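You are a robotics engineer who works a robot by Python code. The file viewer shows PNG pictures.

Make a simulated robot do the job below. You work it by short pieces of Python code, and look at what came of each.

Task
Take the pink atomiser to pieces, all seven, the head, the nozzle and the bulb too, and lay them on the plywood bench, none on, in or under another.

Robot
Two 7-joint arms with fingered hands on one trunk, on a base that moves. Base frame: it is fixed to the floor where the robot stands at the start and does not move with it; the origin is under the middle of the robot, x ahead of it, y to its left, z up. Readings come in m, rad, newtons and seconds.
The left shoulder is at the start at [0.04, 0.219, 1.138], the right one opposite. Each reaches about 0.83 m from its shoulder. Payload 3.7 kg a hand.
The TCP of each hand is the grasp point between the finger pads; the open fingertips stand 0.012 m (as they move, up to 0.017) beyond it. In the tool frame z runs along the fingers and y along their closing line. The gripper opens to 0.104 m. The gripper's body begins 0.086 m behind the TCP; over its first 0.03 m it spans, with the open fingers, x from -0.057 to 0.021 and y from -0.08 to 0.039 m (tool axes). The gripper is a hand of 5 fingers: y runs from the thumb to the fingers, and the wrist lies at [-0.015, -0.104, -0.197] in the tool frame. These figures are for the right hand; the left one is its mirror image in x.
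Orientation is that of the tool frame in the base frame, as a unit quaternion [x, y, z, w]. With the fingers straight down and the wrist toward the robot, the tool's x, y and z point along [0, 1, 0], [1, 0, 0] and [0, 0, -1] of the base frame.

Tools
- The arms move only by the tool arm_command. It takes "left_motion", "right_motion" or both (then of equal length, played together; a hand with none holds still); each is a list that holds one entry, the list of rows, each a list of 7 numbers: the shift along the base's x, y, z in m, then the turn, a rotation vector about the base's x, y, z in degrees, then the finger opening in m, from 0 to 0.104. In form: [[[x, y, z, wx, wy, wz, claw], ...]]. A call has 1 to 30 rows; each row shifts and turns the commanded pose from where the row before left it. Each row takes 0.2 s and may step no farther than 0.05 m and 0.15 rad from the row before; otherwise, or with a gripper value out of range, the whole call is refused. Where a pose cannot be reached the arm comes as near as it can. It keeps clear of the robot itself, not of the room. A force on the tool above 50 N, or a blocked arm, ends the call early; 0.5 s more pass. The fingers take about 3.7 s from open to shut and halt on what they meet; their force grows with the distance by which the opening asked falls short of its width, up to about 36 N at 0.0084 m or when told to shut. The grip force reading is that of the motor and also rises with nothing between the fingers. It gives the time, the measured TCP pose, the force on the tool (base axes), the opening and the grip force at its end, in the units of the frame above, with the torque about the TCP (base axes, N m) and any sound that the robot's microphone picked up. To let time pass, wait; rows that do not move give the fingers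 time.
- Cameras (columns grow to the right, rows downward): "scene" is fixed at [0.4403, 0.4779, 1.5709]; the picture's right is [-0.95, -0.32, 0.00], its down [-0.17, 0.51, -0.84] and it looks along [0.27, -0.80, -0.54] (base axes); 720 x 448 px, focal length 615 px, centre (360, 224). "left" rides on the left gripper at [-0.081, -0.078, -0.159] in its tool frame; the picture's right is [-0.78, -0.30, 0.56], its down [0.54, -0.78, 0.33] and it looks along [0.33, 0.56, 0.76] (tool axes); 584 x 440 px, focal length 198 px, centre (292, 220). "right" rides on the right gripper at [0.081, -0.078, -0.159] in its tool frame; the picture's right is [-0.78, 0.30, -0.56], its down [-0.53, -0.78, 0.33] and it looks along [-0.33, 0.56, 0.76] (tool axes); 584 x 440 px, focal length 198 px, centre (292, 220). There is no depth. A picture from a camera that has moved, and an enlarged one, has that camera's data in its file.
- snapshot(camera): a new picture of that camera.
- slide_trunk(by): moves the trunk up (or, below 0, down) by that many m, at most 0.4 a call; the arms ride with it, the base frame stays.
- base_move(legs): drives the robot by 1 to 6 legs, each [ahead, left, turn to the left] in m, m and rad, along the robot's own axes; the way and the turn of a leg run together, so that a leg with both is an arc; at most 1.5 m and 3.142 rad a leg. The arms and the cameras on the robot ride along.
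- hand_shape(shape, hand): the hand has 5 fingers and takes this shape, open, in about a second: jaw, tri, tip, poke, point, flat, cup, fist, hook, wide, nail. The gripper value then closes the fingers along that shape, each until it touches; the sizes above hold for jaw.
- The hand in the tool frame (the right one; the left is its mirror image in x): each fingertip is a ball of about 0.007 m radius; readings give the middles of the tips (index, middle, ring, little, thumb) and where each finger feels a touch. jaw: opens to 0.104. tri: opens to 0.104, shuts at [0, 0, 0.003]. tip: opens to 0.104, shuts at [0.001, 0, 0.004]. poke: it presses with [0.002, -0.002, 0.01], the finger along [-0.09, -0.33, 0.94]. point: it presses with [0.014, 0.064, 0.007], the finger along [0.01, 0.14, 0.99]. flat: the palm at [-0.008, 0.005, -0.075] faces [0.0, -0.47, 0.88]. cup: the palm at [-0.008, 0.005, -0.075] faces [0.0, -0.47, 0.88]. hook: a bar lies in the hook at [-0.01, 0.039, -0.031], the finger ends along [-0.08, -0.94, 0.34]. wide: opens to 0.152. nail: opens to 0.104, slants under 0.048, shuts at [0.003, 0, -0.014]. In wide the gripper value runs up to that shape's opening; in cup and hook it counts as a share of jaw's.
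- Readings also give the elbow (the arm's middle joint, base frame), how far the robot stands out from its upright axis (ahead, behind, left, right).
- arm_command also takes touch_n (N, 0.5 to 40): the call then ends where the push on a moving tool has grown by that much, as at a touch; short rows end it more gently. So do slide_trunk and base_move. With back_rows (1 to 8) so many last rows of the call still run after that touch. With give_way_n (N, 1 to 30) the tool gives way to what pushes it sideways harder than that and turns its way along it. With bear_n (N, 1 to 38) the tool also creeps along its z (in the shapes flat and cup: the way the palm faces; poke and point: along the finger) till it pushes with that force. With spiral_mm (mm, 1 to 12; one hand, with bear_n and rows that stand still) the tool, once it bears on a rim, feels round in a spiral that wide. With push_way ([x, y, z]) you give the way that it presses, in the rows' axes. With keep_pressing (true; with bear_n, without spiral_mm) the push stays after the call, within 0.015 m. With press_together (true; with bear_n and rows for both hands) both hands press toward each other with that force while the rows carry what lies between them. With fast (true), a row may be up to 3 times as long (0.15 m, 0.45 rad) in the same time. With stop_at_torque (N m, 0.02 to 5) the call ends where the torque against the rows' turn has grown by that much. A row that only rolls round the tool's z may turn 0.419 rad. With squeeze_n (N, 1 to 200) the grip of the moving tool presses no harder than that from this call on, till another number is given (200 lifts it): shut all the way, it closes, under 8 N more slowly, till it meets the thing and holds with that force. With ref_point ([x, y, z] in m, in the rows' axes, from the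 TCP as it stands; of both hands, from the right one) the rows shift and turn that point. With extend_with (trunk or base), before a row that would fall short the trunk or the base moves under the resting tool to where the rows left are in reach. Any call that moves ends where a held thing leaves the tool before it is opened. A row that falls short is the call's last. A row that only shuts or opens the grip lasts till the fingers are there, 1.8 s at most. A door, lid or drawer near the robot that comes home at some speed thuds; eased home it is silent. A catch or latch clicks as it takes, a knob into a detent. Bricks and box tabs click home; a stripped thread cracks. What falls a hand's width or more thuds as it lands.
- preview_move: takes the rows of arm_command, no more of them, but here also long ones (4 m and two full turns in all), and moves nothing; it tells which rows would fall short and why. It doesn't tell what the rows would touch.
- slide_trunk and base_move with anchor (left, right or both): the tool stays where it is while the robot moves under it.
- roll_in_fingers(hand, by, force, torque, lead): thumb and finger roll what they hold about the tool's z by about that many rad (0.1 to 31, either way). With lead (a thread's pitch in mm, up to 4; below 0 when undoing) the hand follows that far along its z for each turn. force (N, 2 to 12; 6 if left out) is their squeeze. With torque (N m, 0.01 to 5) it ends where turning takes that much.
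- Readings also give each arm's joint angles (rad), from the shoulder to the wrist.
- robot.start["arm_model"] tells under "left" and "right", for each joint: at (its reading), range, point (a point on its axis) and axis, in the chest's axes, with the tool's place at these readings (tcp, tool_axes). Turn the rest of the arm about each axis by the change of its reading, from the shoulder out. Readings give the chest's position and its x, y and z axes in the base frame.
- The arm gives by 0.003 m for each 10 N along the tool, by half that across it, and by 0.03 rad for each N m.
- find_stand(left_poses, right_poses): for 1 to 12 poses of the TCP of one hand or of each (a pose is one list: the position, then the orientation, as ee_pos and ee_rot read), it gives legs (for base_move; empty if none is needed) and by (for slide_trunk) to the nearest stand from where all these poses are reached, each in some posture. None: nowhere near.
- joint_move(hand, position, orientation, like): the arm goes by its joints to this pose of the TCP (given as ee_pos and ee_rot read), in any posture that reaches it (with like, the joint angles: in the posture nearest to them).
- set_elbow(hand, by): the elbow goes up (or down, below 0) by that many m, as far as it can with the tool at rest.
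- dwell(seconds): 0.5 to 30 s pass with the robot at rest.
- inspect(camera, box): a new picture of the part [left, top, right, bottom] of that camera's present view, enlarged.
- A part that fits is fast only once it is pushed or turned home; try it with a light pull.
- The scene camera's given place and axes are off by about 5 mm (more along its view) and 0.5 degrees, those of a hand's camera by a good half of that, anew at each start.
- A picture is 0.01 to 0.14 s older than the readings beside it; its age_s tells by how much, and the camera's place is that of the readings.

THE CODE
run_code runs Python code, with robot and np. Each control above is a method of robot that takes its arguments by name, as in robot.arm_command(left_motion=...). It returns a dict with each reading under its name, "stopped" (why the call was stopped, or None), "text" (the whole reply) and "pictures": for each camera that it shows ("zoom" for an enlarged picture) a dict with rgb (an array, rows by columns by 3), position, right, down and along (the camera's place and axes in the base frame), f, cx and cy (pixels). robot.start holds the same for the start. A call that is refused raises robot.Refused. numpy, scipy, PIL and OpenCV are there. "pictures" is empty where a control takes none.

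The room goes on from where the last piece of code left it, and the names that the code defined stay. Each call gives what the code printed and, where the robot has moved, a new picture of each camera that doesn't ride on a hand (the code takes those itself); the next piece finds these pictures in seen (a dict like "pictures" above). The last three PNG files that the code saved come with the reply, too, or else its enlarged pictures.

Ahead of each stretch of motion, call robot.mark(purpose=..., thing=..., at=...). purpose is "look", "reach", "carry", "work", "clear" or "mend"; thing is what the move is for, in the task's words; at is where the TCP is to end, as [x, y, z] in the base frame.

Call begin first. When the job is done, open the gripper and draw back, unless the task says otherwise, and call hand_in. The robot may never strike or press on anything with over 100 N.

Request:
begin()

```text
The code runs in /workdir/runs/start0.
t: 0.0
left_ee_pos: [0.4675, 0.0851, 1.1333]
left_ee_rot: [0.706, 0.708, -0.001, 0.0]
left_ft_force: [0.1, -0.5, -0.2]
left_ft_torque: [0.0, -0.01, -0.02]
left_gripper_width: 0.1036
left_grasp_force: 0.0
left_shape: jaw
left_fingertips: [[-0.0064, 0.0586, 0.0029], [0.0106, 0.0592, 0.0036], [0.0275, 0.0598, 0.0], [0.0427, 0.0574, -0.0195], [-0.0003, -0.06, 0.0021]]
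left_joint angles: [1.827, 0.541, -1.213, 1.88, 1.292, -1.805, 1.246]
left_elbow: [0.3092, 0.3655, 1.2171]
right_ee_pos: [0.459, -0.2838, 1.1143]
right_ee_rot: [0.707, 0.707, 0.0, 0.0]
right_ft_force: [0.4, 0.1, -0.1]
right_ft_torque: [0.02, 0.0, -0.01]
right_gripper_width: 0.1036
right_grasp_force: 0.1
right_shape: jaw
right_fingertips: [[0.006, 0.0581, 0.0023], [-0.0108, 0.0588, 0.0045], [-0.0276, 0.0593, 0.0], [-0.0435, 0.0576, -0.0194], [0.0002, -0.0588, 0.0018]]
right_joint angles: [1.381, 0.991, -0.674, 1.991, -1.908, 1.866, -2.389]
right_elbow: [0.2257, -0.4768, 1.1195]
trunk travel left (down, up): [-0.375, 0.097]
robot x, y, heading: [-0.0003, 0.0008, 0.0]
stands out: [0.543, 0.359, 0.435, 0.558]
chest position: [0.003, -0.0014, 1.1377]
chest axes: [[1.0, 0.0, -0.002], [0.0, 1.0, 0.0009], [0.002, -0.0009, 1.0]]
at 0 s; pictures: scene
```

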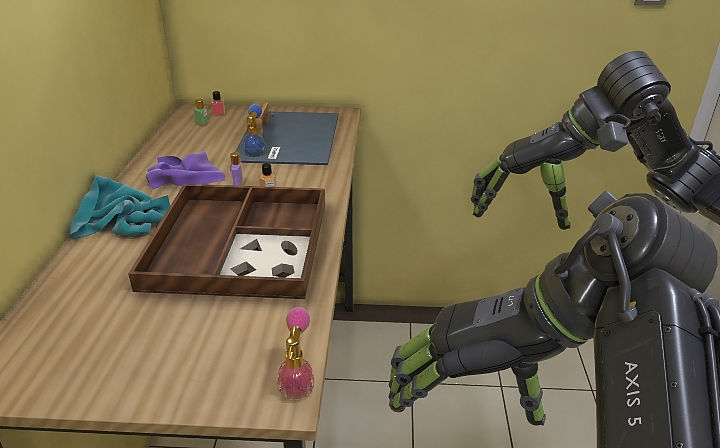

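```python
from PIL import Image
print(robot.start.keys())
print(robot.start['arm_model'])
r=robot.inspect(camera='scene', box=[246,295,346,410])
print(r['text'])
z=r['pictures']['zoom']; print({k:v for k,v in z.items() if k!='rgb'}, z['rgb'].shape)
Image.fromarray(z['rgb']).save('z1.png')
for c in ['left','right']:
    r=robot.snapshot(camera=c); p=r['pictures'][c]
    Image.fromarray(p['rgb']).save(c+'.png'); print({k:v for k,v in p.items() if k!='rgb'})
```

```text
dict_keys(['stopped', 'text', 't', 'left_ee_pos', 'left_ee_rot', 'left_ft_force', 'left_ft_torque', 'left_gripper_width', 'left_grasp_force', 'left_shape', 'left_fingertips', 'left_joint angles', 'left_elbow', 'right_ee_pos', 'right_ee_rot', 'right_ft_force', 'right_ft_torque', 'right_gripper_width', 'right_grasp_force', 'right_shape', 'right_fingertips', 'right_joint angles', 'right_elbow', 'trunk travel left (down, up)', 'robot x, y, heading', 'stands out', 'chest position', 'chest axes', 'pictures', 'arm_model'])
{'left': {'at': [1.82788, 0.54123, -1.21353, 1.87902, 1.29137, -1.80537, 1.24582], 'range': [[-1.15192, 2.96706], [-0.40143, 2.56563], [-2.56563, 2.56563], [0.03491, 2.51327], [-2.86234, 2.86234], [-2.00713, 2.00713], [-3.00197, 3.00197]], 'point': [[0.0377, 0.1516, 0.0005], [0.0377, 0.2202, 0.0005], [0.1166, 0.2692, 0.0213], [0.308, 0.3676, 0.0792], [0.3362, 0.2862, 0.1213], [0.3577, 0.1028, 0.1958], [0.3909, 0.1028, 0.152]], 'axis': [[0.0, -1.0, 0.0009], [-0.2563, 0.0009, 0.9666], [-0.8285, -0.5154, -0.2192], [0.4142, -0.3005, -0.8591], [-0.1078, 0.9211, -0.3741], [-0.7545, -0.3208, -0.5725], [-0.6046, 0.0004, 0.7965]], 'slides': [False, False, False, False, False, False, False], 'tcp': [0.4628, 0.0877, -0.0011], 'tool_axes': [[-0.001, 1.0, -0.0013], [1.0, 0.001, 0.0035], [0.0035, -0.0013, -1.0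]]}, 'right': {'at': [1.3809, 0.99065, -0.67387, 1.99107, -1.90764, 1.86541, -2.38988], 'range': [[-1.15192, 2.96706], [-0.40143, 2.56563], [-2.56563, 2.56563], [0.03491, 2.51327], [-2.86234, 2.86234], [-2.00713, 2.00713], [-3.00197, 3.00197]], 'point': [[0.0377, -0.1496, 0.0008], [0.0377, -0.2181, 0.0009], [0.089, -0.2977, -0.0088], [0.2217, -0.4766, -0.018], [0.2727, -0.4278, 0.0468], [0.3486, -0.2975, 0.1768], [0.3819, -0.2976, 0.133]], 'axis': [[0.0, -1.0, 0.0009], [-0.1868, -0.0009, -0.9824], [0.5385, -0.8365, -0.1016], [-0.5255, -0.4277, 0.7355], [0.3816, 0.6541, 0.653], [-0.544, 0.7301, -0.4135], [0.6042, -0.001, -0.7968]], 'slides': [False, False, False, False, False, False, False], 'tcp': [0.4537, -0.2828, -0.0201], 'tool_axes': [[0.0001, 1.0, -0.0012], [1.0, -0.0001, 0.003], [0.003, -0.0012, -1.0]]}}
3.90 times; it has an f, cx and cy of its own
{'position': array([0.4403, 0.4779, 1.5709]), 'right': array([-0.9486, -0.3164,  0.    ]), 'down': array([-0.1713,  0.5136, -0.8408]), 'along': array([ 0.2661, -0.7976, -0.5414]), 'f': 2397.5, 'cx': 609.3, 'cy': -276.6, 'age_s': 0.084} (448, 720, 3)
{'position': array([0.3885, 0.0041, 1.2924]), 'right': array([-0.2962, -0.7751, -0.5581]), 'down': array([-0.7772,  0.5352, -0.3308]), 'along': array([ 0.5551,  0.3358, -0.761 ]), 'f': 197.9, 'cx': 292.0, 'cy': 220.0, 'age_s': 0.101}
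{'position': array([ 0.3801, -0.2041,  1.2745]), 'right': array([ 0.2962, -0.7764,  0.5563]), 'down': array([-0.7761, -0.5351, -0.3336]), 'along': array([ 0.5567, -0.3329, -0.7611]), 'f': 197.9, 'cx': 292.0, 'cy': 220.0, 'age_s': 0.111}
at 0 s; pictures: z1.png, left.png, right.png
```

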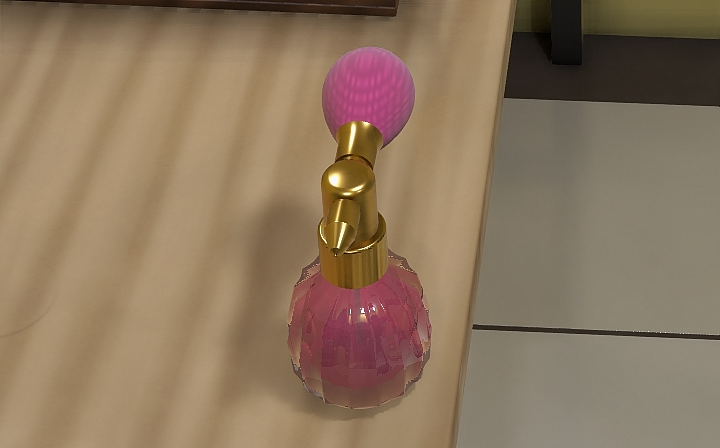

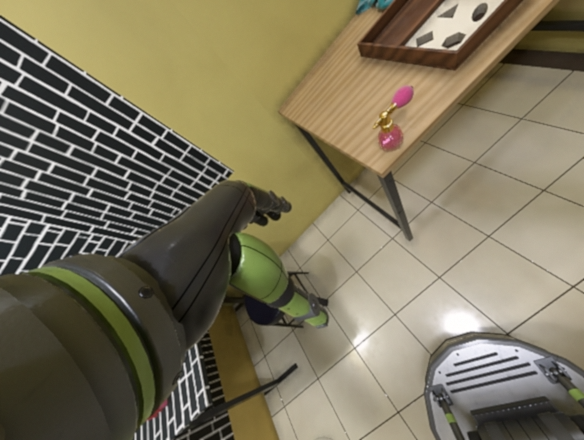

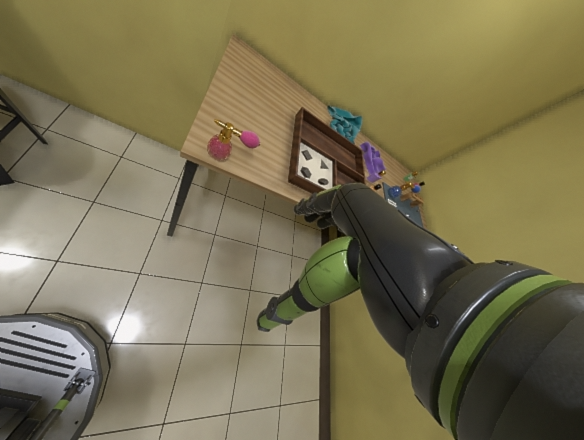

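```python
P={}
def zoom(cam,box,name):
    r=robot.inspect(camera=cam, box=box); z=r['pictures']['zoom']; P[name]=z
    Image.fromarray(z['rgb']).save(name+'.png'); print(name,r['text'],z['rgb'].shape,z['f'],z['cx'],z['cy']); return z
zoom('left',[350,78,445,158],'l0')
zoom('right',[195,110,275,170],'r0')
zoom('scene',[262,300,332,375],'s0')
```

```text
l0 5.50 times; it has an f, cx and cy of its own (440, 584, 3) 1088.2 -288.2 781.0
r0 7.30 times; it has an f, cx and cy of its own (440, 584, 3) 1444.3 708.1 804.0
s0 5.97 times; it has an f, cx and cy of its own (448, 720, 3) 3676.2 736.3 -454.0
at 0 s; pictures: l0.png, r0.png, s0.png
```

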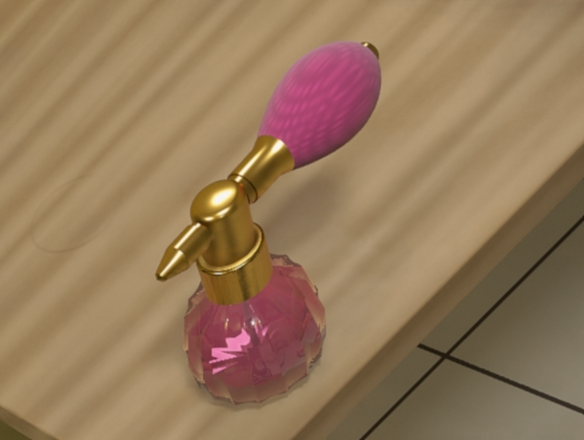

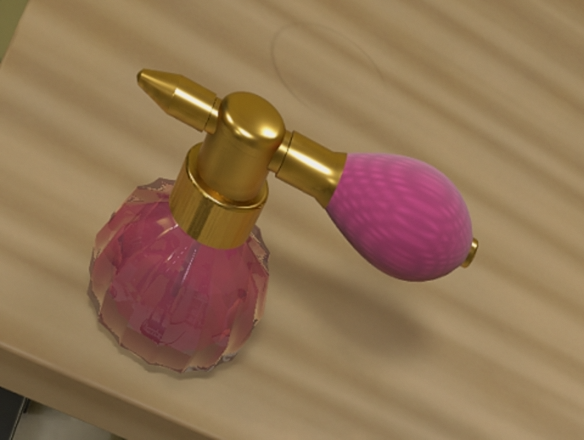

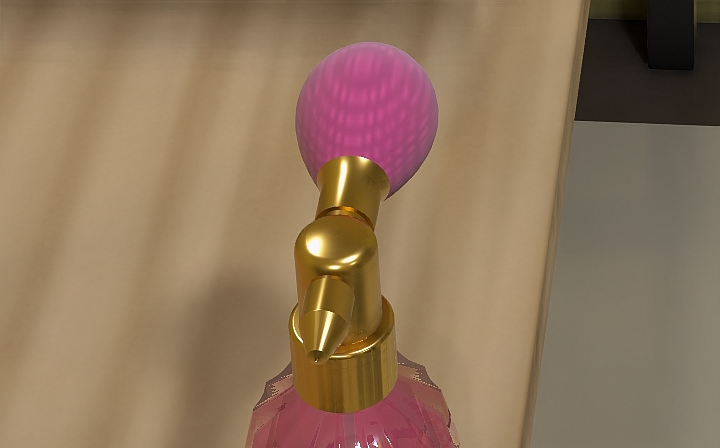

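```python
zoom('scene',[190,85,320,195],'s1')
zoom('scene',[120,170,350,300],'s2')
zoom('right',[165,30,385,200],'r1')
def ray(p,u,v):
    d=np.array(p['along'])+(u-p['cx'])/p['f']*np.array(p['right'])+(v-p['cy'])/p['f']*np.array(p['down'])
    return np.array(p['position']),d/np.linalg.norm(d)
def tri(*obs):
    A=np.zeros((3,3));b=np.zeros(3);rs=[]
    for n,u,v in obs:
        o,d=ray(P[n],u,v);M=np.eye(3)-np.outer(d,d);A+=M;b+=M@o;rs.append((o,M))
    x=np.linalg.solve(A,b)
    return x.round(4),[round(float(np.linalg.norm(M@(x-o))),4) for o,M in rs]
def proj(p,x):
    d=np.array(x)-p['position'];z=d@p['along']
    return np.array([p['cx']+p['f']*(d@p['right'])/z,p['cy']+p['f']*(d@p['down'])/z])
def onz(n,u,v,z):
    o,d=ray(P[n],u,v);return (o+d*(z-o[2])/d[2]).round(4)
print('nozzle tip',tri(('l0',160,276),('r0',141,75),('s0',316,357)))
print('bulb end',tri(('l0',372,48),('r0',473,253)))
print('head top',tri(('l0',217,197),('r0',252,114),('s0',335,240)))
```

```text
s1 4.07 times; it has an f, cx and cy of its own (448, 720, 3) 2506.5 787.6 566.1
s2 3.13 times; it has an f, cx and cy of its own (448, 720, 3) 1926.6 751.3 189.6
r1 2.59 times; it has an f, cx and cy of its own (440, 584, 3) 512.1 336.0 491.8
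nozzle tip (array([ 0.74 , -0.099,  0.923]), [0.0012, 0.0006, 0.0006])
bulb end (array([ 0.7691, -0.2051,  0.9228]), [0.0011, 0.0011])
head top (array([ 0.7479, -0.13  ,  0.9311]), [0.0011, 0.0004, 0.0007])
at 0 s; pictures: s1.png, s2.png, r1.png
```

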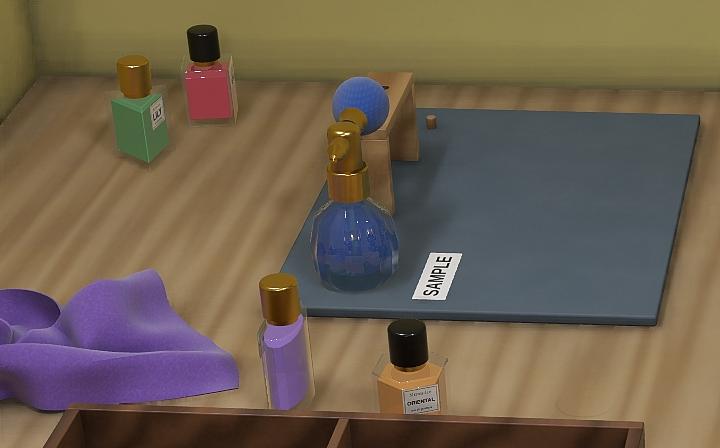

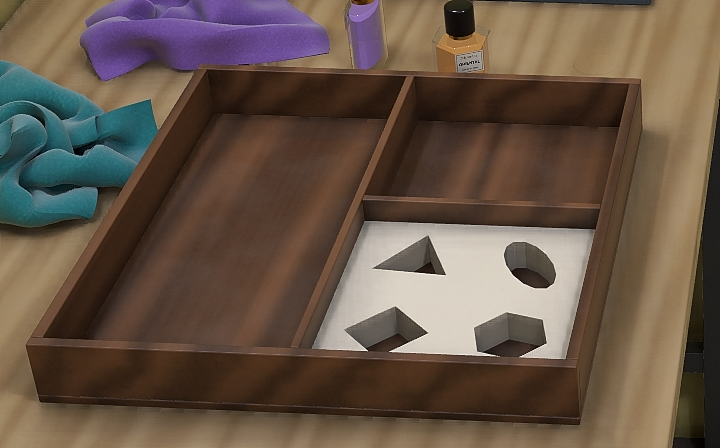

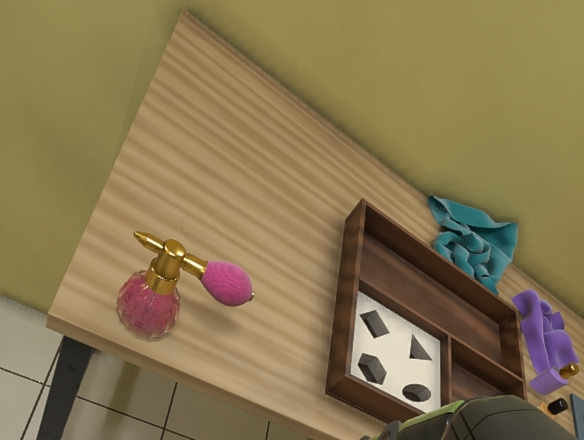

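```python
P['S']=robot.start['pictures']['scene']
zoom('left',[365,155,410,190],'l2')
zoom('right',[165,135,210,170],'r2')
zoom('scene',[270,385,370,447],'s3')
```

```text
l2 12.57 times; it has an f, cx and cy of its own (440, 584, 3) 2487.3 -908.6 817.1
r2 12.57 times; it has an f, cx and cy of its own (440, 584, 3) 2487.3 1605.7 1068.6
s3 7.20 times; it has an f, cx and cy of its own (448, 720, 3) 4431.1 648.0 -1158.4
at 0 s; pictures: l2.png, r2.png, s3.png
```

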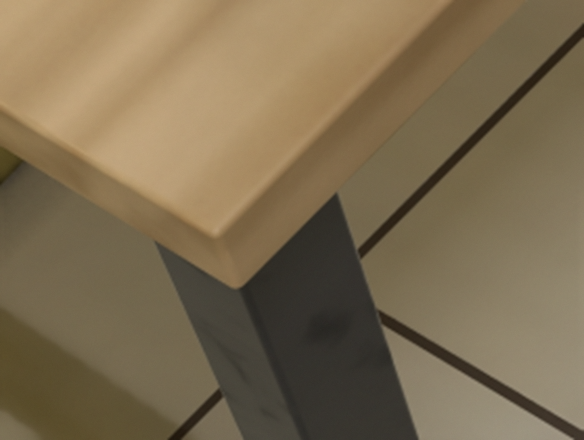

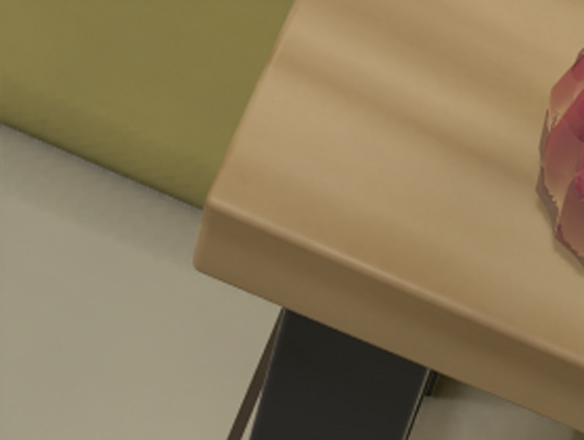

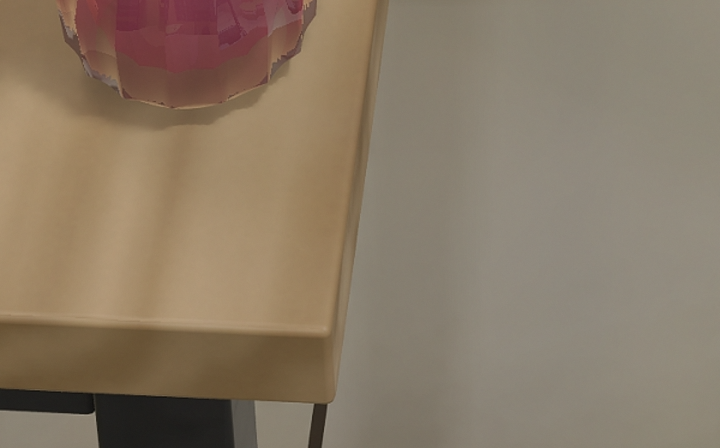

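```python
print('corner',tri(('l2',218,236),('r2',211,201),('s3',332,328)))
print('corner low',tri(('l2',238,289),('r2',194,268),('s3',334,403)))
zt=0.83
for nm,(u,v) in dict(front_far=(361,108),back_far=(176,103),side=(0,416),back=(0,320),tray1=(305,298),tray2=(132,291),front_mid=(342,245)).items():
    print(nm,onz('S',u,v,zt))
print('back corner',onz('r1',185,10,zt))
```

```text
corner (array([ 0.6905, -0.0674,  0.8246]), [0.0016, 0.0009, 0.0008])
corner low (array([ 0.6909, -0.067 ,  0.8019]), [0.0012, 0.0008, 0.0005])
front_far [ 1.0147 -1.2537  0.83  ]
back_far [ 1.5896 -1.106   0.83  ]
side [1.1479 0.061  0.83  ]
back [ 1.3153 -0.1086  0.83  ]
tray1 [ 0.8212 -0.338   0.83  ]
tray2 [ 1.1414 -0.2531  0.83  ]
front_mid [ 0.8146 -0.5239  0.83  ]
back corner [1.2524 0.0864 0.83  ]
at 0 s; pictures: none, as the robot has not moved
```

```python
import cv2
from scipy.spatial.transform import Rotation as Rot, Slerp
th=np.radians(15.2); U=np.array([np.cos(th),np.sin(th),0]); V=np.array([-np.sin(th),np.cos(th),0]); Z=np.array([0,0,1.])
C0=np.array([0.6905,-0.0674,0.825]); ZT=0.825
A0=np.array([0.748,-0.130,ZT])
def circ(c,ax,r,n=48):
    ax=np.array(ax,float);a=np.cross(ax,[0.3,0.5,0.81]);a/=np.linalg.norm(a);b=np.cross(ax,a)
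    return [c+r*(np.cos(t)*a+np.sin(t)*b) for t in np.linspace(0,2*np.pi,n)]
def overlay(name,curves,out=None,scale=2):
    p=P[name];im=cv2.resize(p['rgb'].copy(),None,fx=scale,fy=scale,interpolation=cv2.INTER_CUBIC)
    for c in curves:
        pts=np.array([proj(p,x)*scale for x in c]).round().astype(np.int32)
        cv2.polylines(im,[pts],False,(0,255,255),1,cv2.LINE_AA)
    Image.fromarray(im).save((out or name+'_o')+'.png')
H=A0+0.098*Z
cur=[circ(A0+0.027*Z,Z,0.029),circ(A0,Z,0.02),circ(A0+0.063*Z,Z,0.0138),circ(A0+0.080*Z,Z,0.0138),circ(A0+0.102*Z,Z,0.0103),
 circ(H+0.013*V,V,0.0057),circ(H+0.023*V,V,0.0057),circ(H-0.013*V,V,0.007),circ(H-0.028*V,V,0.009),circ(H-0.055*V,V,0.018)]
overlay('r0',cur);overlay('l0',cur)
zoom('scene',[232,95,292,160],'s4')
```

```text
s4 6.89 times; it has an f, cx and cy of its own (448, 720, 3) 4241.8 1035.4 889.1
at 0 s; pictures: r0_o.png, l0_o.png, s4.png
```

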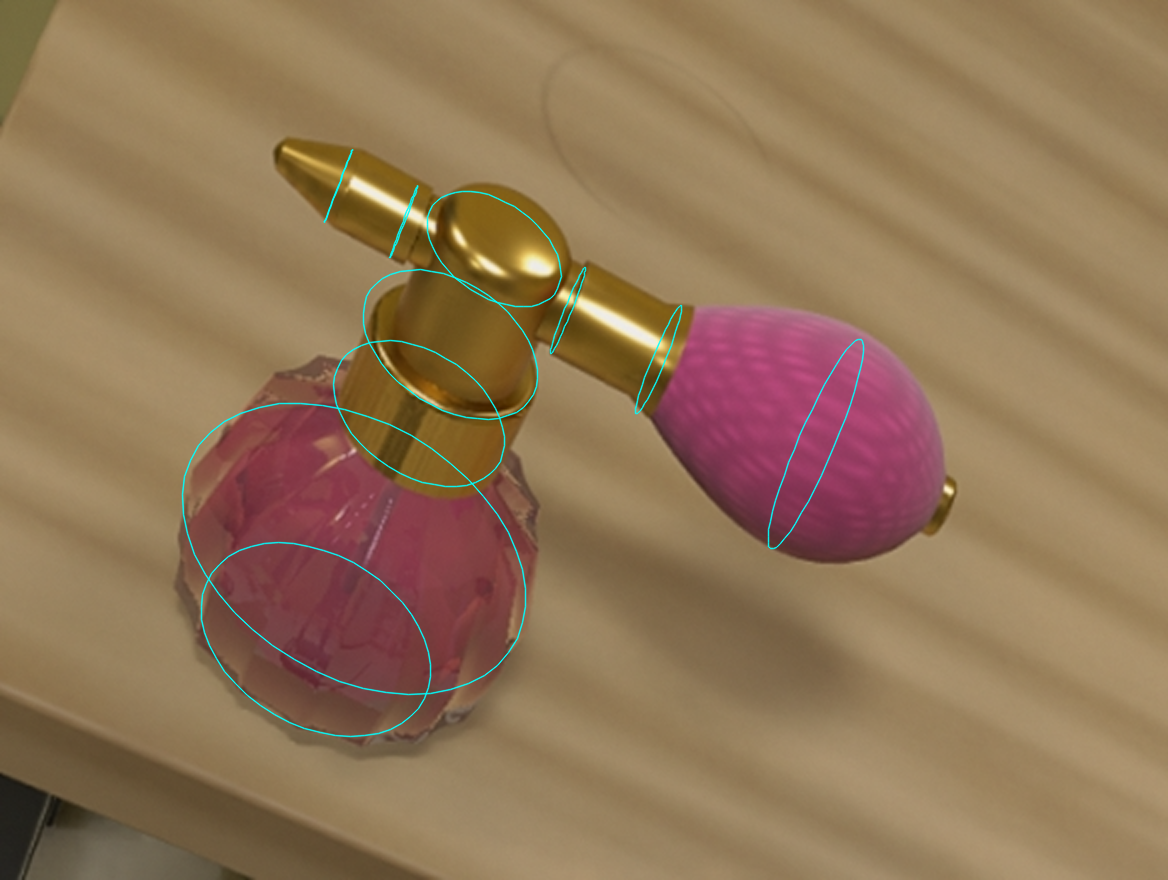

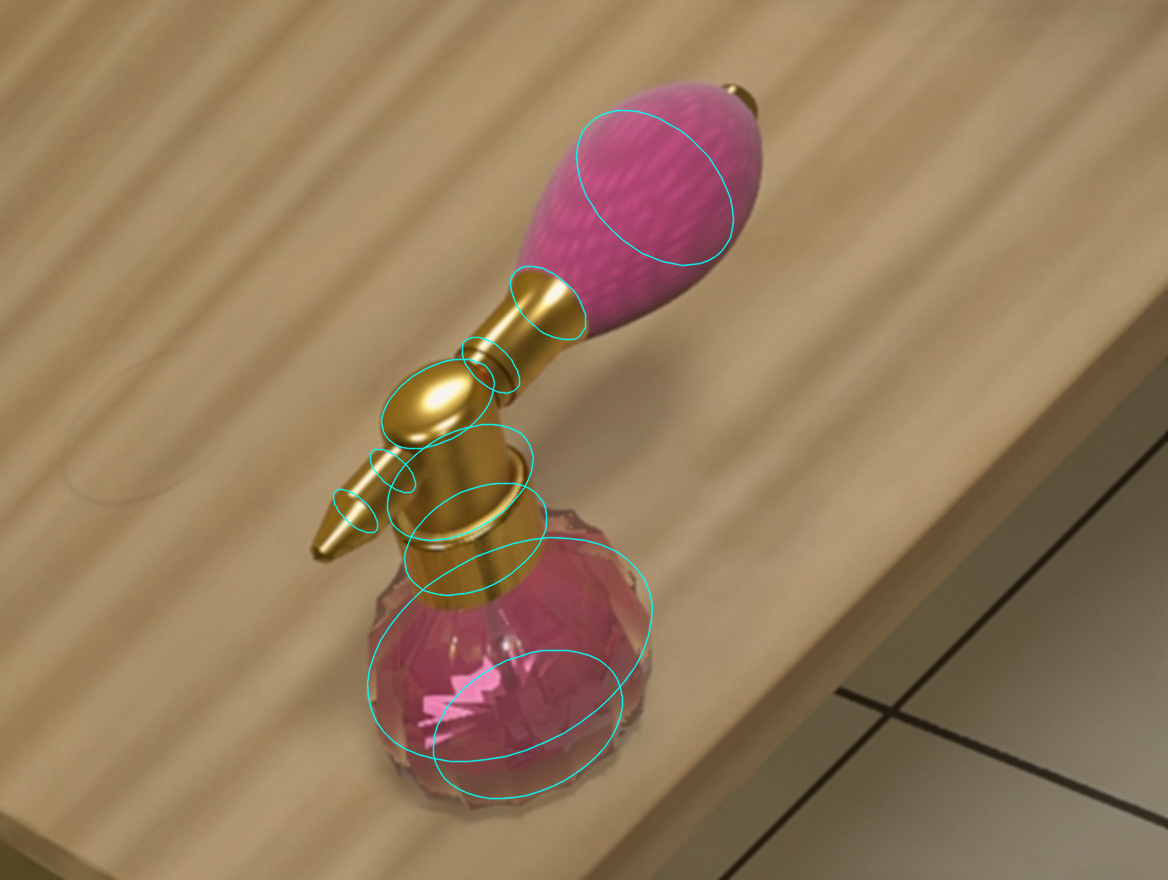

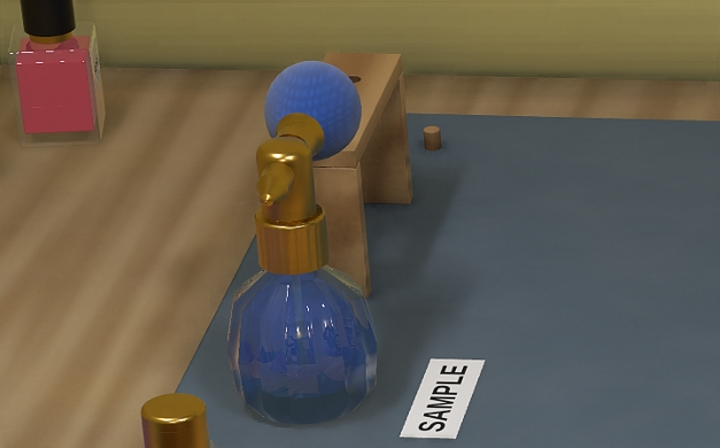

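```python
from scipy.optimize import least_squares
np.set_printoptions(precision=4,suppress=True,linewidth=160)
AM=robot.start['arm_model']
def fk(hand,q):
    m=AM[hand];R=np.eye(3);t=np.zeros(3);pts=[]
    for i in range(7):
        p=np.array(m['point'][i]);a=np.array(m['axis'][i]);a=a/np.linalg.norm(a)
        pts.append(R@p+t)
        Ri=Rot.from_rotvec(a*(q[i]-m['at'][i])).as_matrix()
        t=R@(p-Ri@p)+t;R=R@Ri
    return R@np.array(m['tcp'])+t,R@np.array(m['tool_axes']).T,pts
def ik(hand,p,R,chest,hd,q0,w=0.01):
    Rc=Rot.from_euler('z',hd).as_matrix();pl=Rc.T@(p-chest);Rl=Rc.T@R
    rg=np.array(AM[hand]['range']);q0=np.clip(q0,rg[:,0]+0.031,rg[:,1]-0.031)
    def f(q):
        a,b,_=fk(hand,q)
        return np.r_[(a-pl)*5,Rot.from_matrix(b@Rl.T).as_rotvec(),w*(q-q0)]
    s=least_squares(f,q0,bounds=(rg[:,0]+0.03,rg[:,1]-0.03))
    _,_,pts=fk(hand,s.x)
    return s.x,np.linalg.norm(s.fun[:6]),[Rc@x+chest for x in pts]
def frame(z,y):
    z=np.array(z,float);z/=np.linalg.norm(z);y=np.array(y,float);y=y-z*(y@z);y/=np.linalg.norm(y)
    return np.column_stack([np.cross(y,z),y,z])
def hv(deg): return np.array([np.cos(np.radians(deg)),np.sin(np.radians(deg)),0])
def side(az,pitch,hand):
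    z=hv(az)*np.cos(np.radians(pitch))-Z*np.sin(np.radians(pitch))
    return frame(z,hv(az+90) if hand=='left' else hv(az-90))
def quat(R): return list(Rot.from_matrix(R).as_quat())
qL=np.array(robot.start['left_joint angles']);qR=np.array(robot.start['right_joint angles'])
def track(hand,q,poses,chest,hd,n=8):
    Rc=Rot.from_euler('z',hd).as_matrix()
    p0,R0,_=fk(hand,q);p0=Rc@p0+chest;R0=Rc@R0
    for nm,p,R in poses:
        sl=Slerp([0,1],Rot.from_matrix([R0,R]));mx=0
        for s in np.linspace(0,1,n+1)[1:]:
            q,e,pts=ik(hand,p0+(p-p0)*s,sl(s).as_matrix(),chest,hd,q);mx=max(mx,e)
        print('  ',hand,nm,q.round(2),'err %.3f max %.3f'%(e,mx),'elbow',pts[3].round(2),'wrist',pts[5].round(2))
        p0,R0=p,R
    return q
for bx,by,hd,cz in [(0.2,-0.13,0,1.138),(0.2,-0.05,-10,1.1),(0.2,-0.2,10,1.1)]:
    ch=np.array([bx,by,cz]);print(bx,by,hd,cz)
    track('right',qR,[('hold',A0+0.028*Z,side(35,25,'right'))],ch,np.radians(hd))
    track('left',qL,[('noz',H+0.018*V,side(-74.8,0,'left')),('lay',A0+0.1*U+0.01*Z,side(-74.8,60,'left')),('bulb',H-0.022*V,side(-74.8,90,'left')),('lay',A0+0.15*U-0.1*V+0.01*Z,side(-74.8,90,'left')),('up',A0+0.17*Z,side(-74.8,90,'left'))],ch,np.radians(hd))
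```

```text
0.2 -0.13 0 1.138
   right hold [ 1.63  0.02 -2.43  1.77 -2.83  1.49  0.61] err 0.000 max 0.003 elbow [ 0.56 -0.34  1.14] wrist [ 0.54 -0.15  0.92]
   left noz [ 0.4   0.51 -0.72  1.74  0.27 -0.15  1.94] err 0.000 max 0.000 elbow [0.36 0.23 0.88] wrist [0.59 0.05 0.91]
   left lay [ 1.09  0.37 -1.24  1.3   0.62 -0.91  1.47] err 0.000 max 0.000 elbow [0.51 0.19 1.  ] wrist [ 0.71 -0.02  1.  ]
   left bulb [ 1.37  0.12 -1.37  1.45  0.7  -1.68  1.47] err 0.000 max 0.000 elbow [0.55 0.11 1.08] wrist [ 0.65 -0.16  1.12]
   left lay [ 1.36 -0.37 -1.56  0.16  0.88 -0.89  1.05] err 0.159 max 0.159 elbow [ 0.52 -0.04  1.08] wrist [ 0.78 -0.18  1.03]
   left up [ 1.64  0.2  -1.5   1.52  0.99 -1.65  1.52] err 0.000 max 0.066 elbow [0.55 0.13 1.16] wrist [ 0.64 -0.14  1.19]
0.2 -0.05 -10 1.1
   right hold [ 1.84 -0.03 -2.54  1.85 -2.83  1.3   0.69] err 0.019 max 0.027 elbow [ 0.51 -0.31  1.17] wrist [ 0.54 -0.15  0.93]
   left noz [ 0.36  0.48 -0.66  1.91 -0.16 -0.41  2.31] err 0.000 max 0.000 elbow [0.41 0.27 0.84] wrist [0.59 0.05 0.91]
   left lay [ 1.1   0.42 -1.17  1.43  0.53 -1.11  1.62] err 0.000 max 0.000 elbow [0.56 0.22 0.97] wrist [ 0.71 -0.02  1.  ]
   left bulb [ 1.41  0.09 -1.28  1.38  0.69 -1.83  1.51] err 0.000 max 0.000 elbow [0.59 0.12 1.05] wrist [ 0.65 -0.16  1.12]
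   left lay [ 1.42 -0.35 -1.3   0.13  0.65 -1.01  1.1 ] err 0.146 max 0.146 elbow [ 0.54 -0.01  1.06] wrist [ 0.78 -0.17  1.03]
   left up [ 1.52  0.13 -1.2   1.44  0.78 -1.94  1.46] err 0.000 max 0.060 elbow [0.59 0.13 1.09] wrist [ 0.64 -0.14  1.19]
0.2 -0.2 10 1.1
   right hold [ 1.54  0.17 -2.15  1.81 -2.83  1.69  0.38] err 0.000 max 0.001 elbow [ 0.59 -0.39  1.08] wrist [ 0.54 -0.15  0.92]
   left noz [ 0.7   0.6  -0.98  1.68  0.82 -0.07  1.65] err 0.000 max 0.000 elbow [0.35 0.22 0.9 ] wrist [0.59 0.05 0.91]
   left lay [ 1.27  0.3  -1.39  1.19  0.9  -0.81  1.29] err 0.000 max 0.000 elbow [0.48 0.15 1.01] wrist [ 0.71 -0.02  1.  ]
   left bulb [ 1.57  0.11 -1.5   1.42  0.92 -1.53  1.4 ] err 0.000 max 0.000 elbow [0.51 0.09 1.1 ] wrist [ 0.65 -0.16  1.12]
   left lay [ 1.42 -0.37 -1.57  0.28  0.95 -0.9   0.96] err 0.180 max 0.180 elbow [ 0.5  -0.06  1.06] wrist [ 0.77 -0.18  1.02]
   left up [ 1.73  0.17 -1.49  1.45  1.09 -1.56  1.35] err 0.000 max 0.090 elbow [0.5  0.11 1.15] wrist [ 0.64 -0.14  1.19]
at 0 s; pictures: none, as the robot has not moved
```

```python
def T(du,dv,h): return A0+du*U+dv*V+h*Z
def down(azy):  # fingers straight down, thumb->fingers along azimuth azy
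    return frame(-Z,hv(azy))
qRn=np.array([0.6,0.5,-0.7,1.9,0.3,-0.3,1.9])
for du,dv,hd,cz in [(-0.50,0,15,1.138),(-0.50,0.0,0,1.138),(-0.5,0.1,-10,1.138),(-0.47,0.2,-20,1.138),(-0.47,0.05,0,1.138)]:
    ch=T(du,dv,0);ch[2]=cz;print(ch,hd)
    track('right',qR,[('hold',A0+0.028*Z,side(40,25,'right'))],ch,np.radians(hd))
    track('right',qRn,[('hold',A0+0.028*Z,side(40,25,'right'))],ch,np.radians(hd))
    track('left',qL,[('noz',H+0.018*V,side(-74.8,0,'left')),('lay',T(0.18,-0.01,0.01),side(-50,60,'left')),('bulb',H-0.022*V,down(15)),('lay',T(0.18,-0.09,0.018),down(5)),('up',A0+0.17*Z,down(15)),('col',A0+0.07*Z,down(-25)),('tube',A0+0.16*Z,down(-25))],ch,np.radians(hd))
pose=lambda p,R:[float(x) for x in list(p)+quat(R)]
print(robot.find_stand(left_poses=[pose(H+0.018*V,side(-74.8,0,'left')),pose(T(0.18,-0.01,0.01),side(-50,60,'left')),pose(H-0.022*V,down(15)),pose(T(0.18,-0.09,0.018),down(5))],right_poses=[pose(A0+0.028*Z,side(40,25,'right'))]*4)['text'])
```

```text
[ 0.2655 -0.2611  1.138 ] 15
   right hold [ 1.44  0.05 -2.2   1.82 -2.83  1.84  0.5 ] err 0.000 max 0.001 elbow [ 0.66 -0.38  1.09] wrist [ 0.54 -0.17  0.92]
   right hold [-0.   -0.23 -0.63  1.82 -1.1  -1.08  2.18] err 0.000 max 0.000 elbow [ 0.35 -0.38  0.83] wrist [ 0.54 -0.17  0.92]
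   left noz [ 0.77  0.79 -1.26  1.74  0.94  0.19  1.61] err 0.000 max 0.000 elbow [0.35 0.21 0.97] wrist [0.59 0.05 0.91]
   left lay [ 1.1   0.15 -1.18  1.06  0.46 -0.98  1.59] err 0.000 max 0.000 elbow [0.51 0.06 1.  ] wrist [ 0.77 -0.07  1.  ]
   left bulb [ 1.3   0.24 -1.32  1.74  0.69 -1.67  1.34] err 0.000 max 0.000 elbow [0.52 0.09 1.06] wrist [ 0.65 -0.16  1.12]
   left lay [ 1.37 -0.37 -1.37  0.19  0.95 -0.84  0.53] err 0.018 max 0.018 elbow [ 0.55 -0.09  1.08] wrist [ 0.84 -0.16  1.04]
   left up [ 1.51  0.31 -1.32  1.78  0.91 -1.7   1.34] err 0.000 max 0.000 elbow [0.52 0.12 1.12] wrist [ 0.64 -0.14  1.19]
   left col [ 1.32  0.49 -1.4   1.77  1.   -1.12  0.62] err 0.000 max 0.000 elbow [0.48 0.16 1.07] wrist [ 0.66 -0.07  1.09]
   left tube [ 1.47  0.47 -1.31  1.77  1.18 -1.26  0.59] err 0.000 max 0.000 elbow [0.49 0.16 1.12] wrist [ 0.66 -0.07  1.18]
[ 0.2655 -0.2611  1.138 ] 0
   right hold [ 1.46 -0.21 -2.22  1.64 -2.83  1.65  0.42] err 0.000 max 0.001 elbow [ 0.61 -0.4   1.09] wrist [ 0.54 -0.17  0.92]
   right hold [ 0.06 -0.32 -0.79  1.64 -1.05 -1.01  2.17] err 0.000 max 0.000 elbow [ 0.34 -0.37  0.84] wrist [ 0.54 -0.17  0.92]
   left noz [ 0.14  0.94 -0.57  1.93  0.49  0.09  1.92] err 0.000 max 0.000 elbow [0.35 0.21 0.95] wrist [0.59 0.05 0.91]
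   left lay [ 0.9   0.5  -0.94  1.41  0.36 -1.15  1.65] err 0.000 max 0.000 elbow [0.54 0.1  0.97] wrist [ 0.77 -0.07  1.  ]
   left bulb [ 1.12  0.51 -1.1   1.99  0.61 -1.87  1.36] err 0.000 max 0.000 elbow [0.56 0.1  1.02] wrist [ 0.65 -0.16  1.12]
   left lay [ 1.2   0.2  -1.15  0.96  0.62 -1.17  0.84] err 0.000 max 0.000 elbow [0.6  0.   1.03] wrist [ 0.84 -0.16  1.04]
   left up [ 1.25  0.55 -1.    2.02  0.77 -1.98  1.32] err 0.000 max 0.000 elbow [0.57 0.11 1.06] wrist [ 0.64 -0.14  1.19]
   left col [ 1.02  0.78 -1.05  2.01  0.88 -1.31  0.65] err 0.000 max 0.000 elbow [0.51 0.17 1.02] wrist [ 0.66 -0.07  1.09]
   left tube [ 1.21  0.76 -0.96  2.01  1.06 -1.49  0.65] err 0.000 max 0.000 elbow [0.53 0.16 1.06] wrist [ 0.66 -0.07  1.18]
[ 0.2393 -0.1646  1.138 ] -10
   right hold [ 1.65 -0.23 -2.43  1.72 -2.83  1.42  0.61] err 0.000 max 0.003 elbow [ 0.55 -0.36  1.15] wrist [ 0.54 -0.17  0.92]
   right hold [ 0.14 -0.18 -0.77  1.72 -0.75 -0.92  2.01] err 0.000 max 0.000 elbow [ 0.31 -0.33  0.83] wrist [ 0.54 -0.17  0.92]
   left noz [ 0.    0.72 -0.39  2.02 -0.09 -0.14  2.32] err 0.000 max 0.000 elbow [0.37 0.24 0.89] wrist [0.59 0.05 0.91]
   left lay [ 0.9   0.48 -0.93  1.39  0.26 -1.26  1.79] err 0.000 max 0.000 elbow [0.57 0.13 0.97] wrist [ 0.77 -0.07  1.  ]
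   left bulb [ 1.11  0.41 -1.08  1.87  0.53 -1.97  1.45] err 0.000 max 0.000 elbow [0.6  0.11 1.02] wrist [ 0.65 -0.16  1.12]
   left lay [ 1.22  0.16 -1.12  0.83  0.55 -1.2   0.93] err 0.000 max 0.000 elbow [0.62 0.03 1.04] wrist [ 0.84 -0.16  1.04]
   left up [ 1.4   0.51 -1.19  1.92  0.84 -1.98  1.55] err 0.000 max 0.000 elbow [0.62 0.13 1.1 ] wrist [ 0.64 -0.14  1.19]
   left col [ 1.2   0.76 -1.27  1.98  0.83 -1.31  0.94] err 0.000 max 0.000 elbow [0.58 0.21 1.06] wrist [ 0.66 -0.07  1.09]
   left tube [ 1.37  0.74 -1.18  1.99  1.02 -1.47  0.9 ] err 0.000 max 0.000 elbow [0.59 0.2  1.1 ] wrist [ 0.66 -0.07  1.18]
[ 0.242  -0.0602  1.138 ] -20
   right hold [ 1.79 -0.25 -2.54  1.78 -2.83  1.25  0.7 ] err 0.100 max 0.100 elbow [ 0.52 -0.3   1.19] wrist [ 0.54 -0.15  0.94]
   right hold [ 0.23  0.   -0.78  1.79 -0.43 -0.86  1.9 ] err 0.000 max 0.000 elbow [ 0.29 -0.3   0.83] wrist [ 0.54 -0.17  0.92]
   left noz [ 0.09  0.74 -0.64  2.09 -0.77 -0.5   2.96] err 0.000 max 0.000 elbow [0.46 0.31 0.9 ] wrist [0.59 0.05 0.91]
   left lay [ 0.95  0.49 -1.03  1.42  0.24 -1.39  2.01] err 0.000 max 0.000 elbow [0.62 0.18 0.98] wrist [ 0.77 -0.07  1.  ]
   left bulb [ 1.28  0.36 -1.27  1.76  0.67 -1.98  1.72] err 0.000 max 0.000 elbow [0.66 0.12 1.06] wrist [ 0.65 -0.16  1.12]
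   left lay [ 1.3   0.17 -1.31  0.78  0.65 -1.22  1.14] err 0.000 max 0.000 elbow [0.65 0.06 1.06] wrist [ 0.84 -0.16  1.04]
   left up [ 1.55  0.44 -1.37  1.83  0.96 -1.98  1.8 ] err 0.000 max 0.000 elbow [0.67 0.14 1.14] wrist [ 0.64 -0.14  1.19]
   left col [ 1.38  0.69 -1.49  1.96  0.81 -1.36  1.25] err 0.000 max 0.000 elbow [0.65 0.22 1.09] wrist [ 0.66 -0.07  1.09]
   left tube [ 1.54  0.68 -1.39  1.97  1.01 -1.48  1.18] err 0.000 max 0.000 elbow [0.66 0.22 1.13] wrist [ 0.66 -0.07  1.18]
[ 0.2813 -0.205   1.138 ] 0
   right hold [ 1.54 -0.12 -2.32  1.85 -2.83  1.71  0.56] err 0.000 max 0.001 elbow [ 0.63 -0.37  1.12] wrist [ 0.54 -0.17  0.92]
   right hold [-0.02 -0.19 -0.75  1.85 -0.96 -1.    2.08] err 0.000 max 0.000 elbow [ 0.33 -0.35  0.83] wrist [ 0.54 -0.17  0.92]
   left noz [ 0.09  0.77 -0.54  2.02  0.2  -0.07  2.07] err 0.000 max 0.000 elbow [0.36 0.23 0.91] wrist [0.59 0.05 0.91]
   left lay [ 0.89  0.4  -0.96  1.45  0.26 -1.25  1.72] err 0.000 max 0.000 elbow [0.56 0.12 0.96] wrist [ 0.77 -0.07  1.  ]
   left bulb [ 1.1   0.33 -1.11  1.95  0.53 -1.98  1.41] err 0.000 max 0.000 elbow [0.6  0.1  1.01] wrist [ 0.65 -0.16  1.12]
   left lay [ 1.19  0.09 -1.16  0.96  0.55 -1.23  0.93] err 0.000 max 0.000 elbow [0.62 0.03 1.03] wrist [ 0.84 -0.16  1.04]
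   left up [ 1.39  0.43 -1.18  2.    0.85 -1.98  1.52] err 0.000 max 0.000 elbow [0.61 0.13 1.09] wrist [ 0.64 -0.14  1.19]
   left col [ 1.19  0.68 -1.28  2.04  0.84 -1.31  0.88] err 0.000 max 0.000 elbow [0.56 0.2  1.05] wrist [ 0.66 -0.07  1.09]
   left tube [ 1.36  0.66 -1.17  2.04  1.05 -1.46  0.85] err 0.000 max 0.000 elbow [0.58 0.19 1.09] wrist [ 0.66 -0.07  1.18]
legs: [[0.375, -0.15, 0.0]]
by: 0.0
at 0 s; pictures: scene
```

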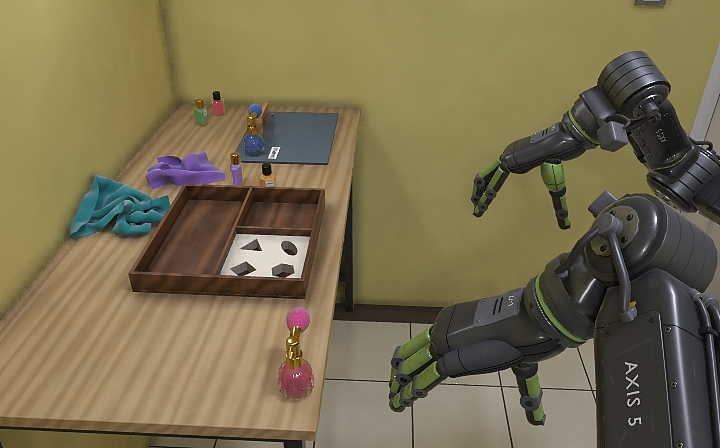

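```python
robot.mark(purpose='reach',thing='pink atomiser bottle',at=[0.748,-0.130,0.855])
r=robot.hand_shape(shape='tri',hand='left')
r=robot.hand_shape(shape='tip',hand='right')
print(r['text']); last=r
zoom('scene',[380,180,680,440],'hl')
zoom('scene',[460,70,660,240],'hr')
```

```text
t: 1.8
left_ee_pos: [0.4674, 0.0846, 1.1333]
left_ee_rot: [0.707, 0.708, -0.001, -0.001]
left_ft_force: [-0.6, 0.0, -0.5]
left_ft_torque: [0.0, -0.02, 0.0]
left_gripper_width: 0.1019
left_grasp_force: 0.2
left_shape: tri
left_fingertips: [[-0.0075, 0.0587, 0.003], [0.0093, 0.0592, 0.0039], [0.0246, -0.0069, -0.0552], [0.0357, -0.0082, -0.061], [-0.0004, -0.0599, 0.003]]
left_joint angles: [1.829, 0.539, -1.215, 1.878, 1.292, -1.806, 1.246]
left_elbow: [0.3118, 0.3637, 1.2159]
right_ee_pos: [0.4588, -0.2842, 1.114]
right_ee_rot: [0.707, 0.707, 0.001, -0.001]
right_ft_force: [-0.6, -0.2, -0.7]
right_ft_torque: [0.02, 0.03, 0.0]
right_gripper_width: 0.1033
right_grasp_force: 0.0
right_shape: tip
right_fingertips: [[0.0011, 0.0578, 0.0033], [-0.0092, -0.0037, -0.0427], [-0.0248, -0.0079, -0.0499], [-0.0361, -0.0085, -0.0548], [0.0002, -0.0588, 0.0018]]
right_joint angles: [1.381, 0.991, -0.674, 1.991, -1.906, 1.864, -2.391]
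right_elbow: [0.2257, -0.4768, 1.1195]
trunk travel left (down, up): [-0.375, 0.097]
robot x, y, heading: [-0.0003, 0.0008, 0.0]
stands out: [0.543, 0.359, 0.435, 0.558]
chest position: [0.0029, -0.0014, 1.1377]
chest axes: [[1.0, 0.0, -0.002], [0.0, 1.0, 0.0009], [0.002, -0.0009, 1.0]]
hl 1.72 times; it has an f, cx and cy of its own (448, 720, 3) 1060.4 99.7 75.8
hr 2.64 times; it has an f, cx and cy of its own (448, 720, 3) 1621.9 -167.1 405.8
at 2 s; pictures: scene, hl.png, hr.png
```

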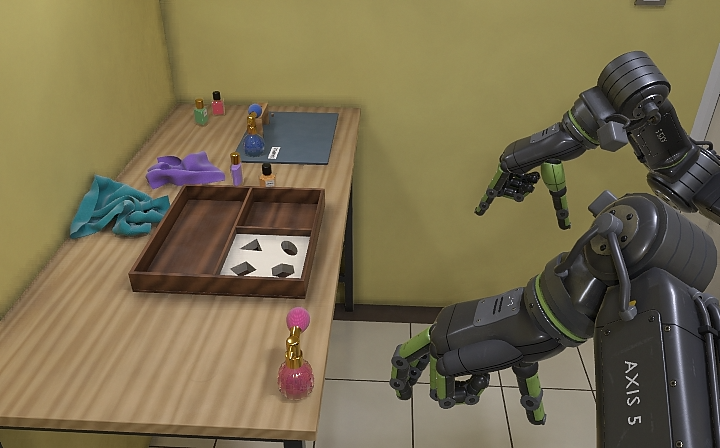

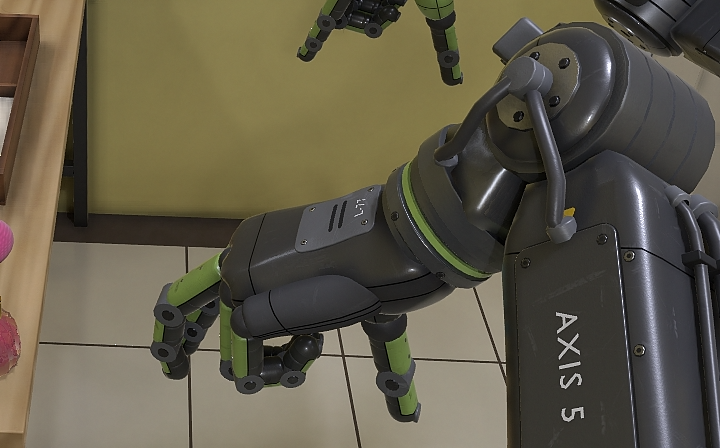

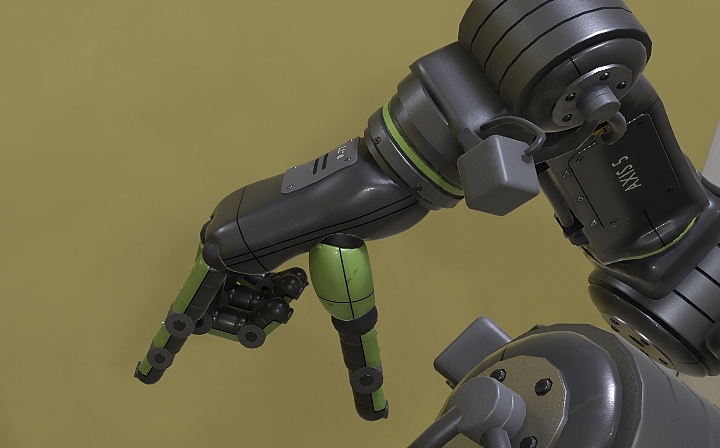

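```python
def pose_of(r,h): return np.array(r[h+'_ee_pos']),Rot.from_quat(r[h+'_ee_rot']).as_matrix()
def hand_model(hand,shape,w):
    S=[]
    def cap(a,b,r,nm,n=4):
        for s in np.linspace(0,1,n): S.append((np.array(a)*(1-s)+np.array(b)*s,r,nm))
    W=np.array([-0.015,-0.104,-0.197]);ax=np.array([0,0.604,0.797]);nn=np.array([0,0.797,-0.604])
    cap(W,W,0.062,'wrist',1);cap(W+0.04*ax,W+0.07*ax,0.042,'wrist',2)
    for t in np.linspace(0,2*np.pi,12,endpoint=False): S.append((W+0.088*ax+0.034*(np.cos(t)*np.array([1,0,0])+np.sin(t)*nn),0.014,'ring'))
    for x in (0.005,-0.017,-0.039): cap([x,-0.035,-0.11],[x,0.012,-0.068],0.02,'palm')
    cam=np.array([0.081,-0.078,-0.159]);cr=np.array([-0.78,0.3,-0.56]);cd=np.array([-0.53,-0.78,0.33]);ca=np.array([-0.33,0.56,0.76])
    for i in(-1,1):
        for j in(-1,1): S.append((cam-0.012*ca+0.012*(i*cr+j*cd),0.015,'cam'))
    t=w/2+0.007
    cap([0,-0.033,-0.085],[0,-0.033-0.2*(t-0.03),-0.062],0.018,'thumb',2)
    cap([0,-0.033-0.3*(t-0.03),-0.05],[0,-t,0.003],0.009,'thumb',6)
    ext=[0.002] if shape!='tri' else [0.0075,-0.0093]
    for x in ext:
        cap([x+0.005,0.025,-0.06],[x,0.03+0.25*t,-0.025],0.009,'fing');cap([x,0.03+0.25*t,-0.025],[x,t,0.003],0.008,'fing')
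    for x,z in ([(-0.011,-0.02)] if shape!='tri' else [])+[(-0.028,-0.026),(-0.043,-0.034)]:
        cap([x-0.003,0.02,-0.06],[x,0.028,z-0.003],0.008,'curl');cap([x,0.028,z-0.003],[x+0.002,0.0,z],0.008,'curl')
    if hand=='left': S=[(p*np.array([-1,1,1]),r,n) for p,r,n in S]
    return S
def draw_hand(name,hand,shape,w,p,R,out):
    cur=[]
    for c,r,n in hand_model(hand,shape,w):
        x=p+R@c;d=x-P[name]['position'];cur.append(circ(x,d/np.linalg.norm(d),r,20))
    overlay(name,cur,out)
draw_hand('hl','left','tri',0.102,*pose_of(last,'left'),'a')
draw_hand('hr','right','tip',0.103,*pose_of(last,'right'),'b')
```

```text
at 2 s; pictures: a.png, b.png
```

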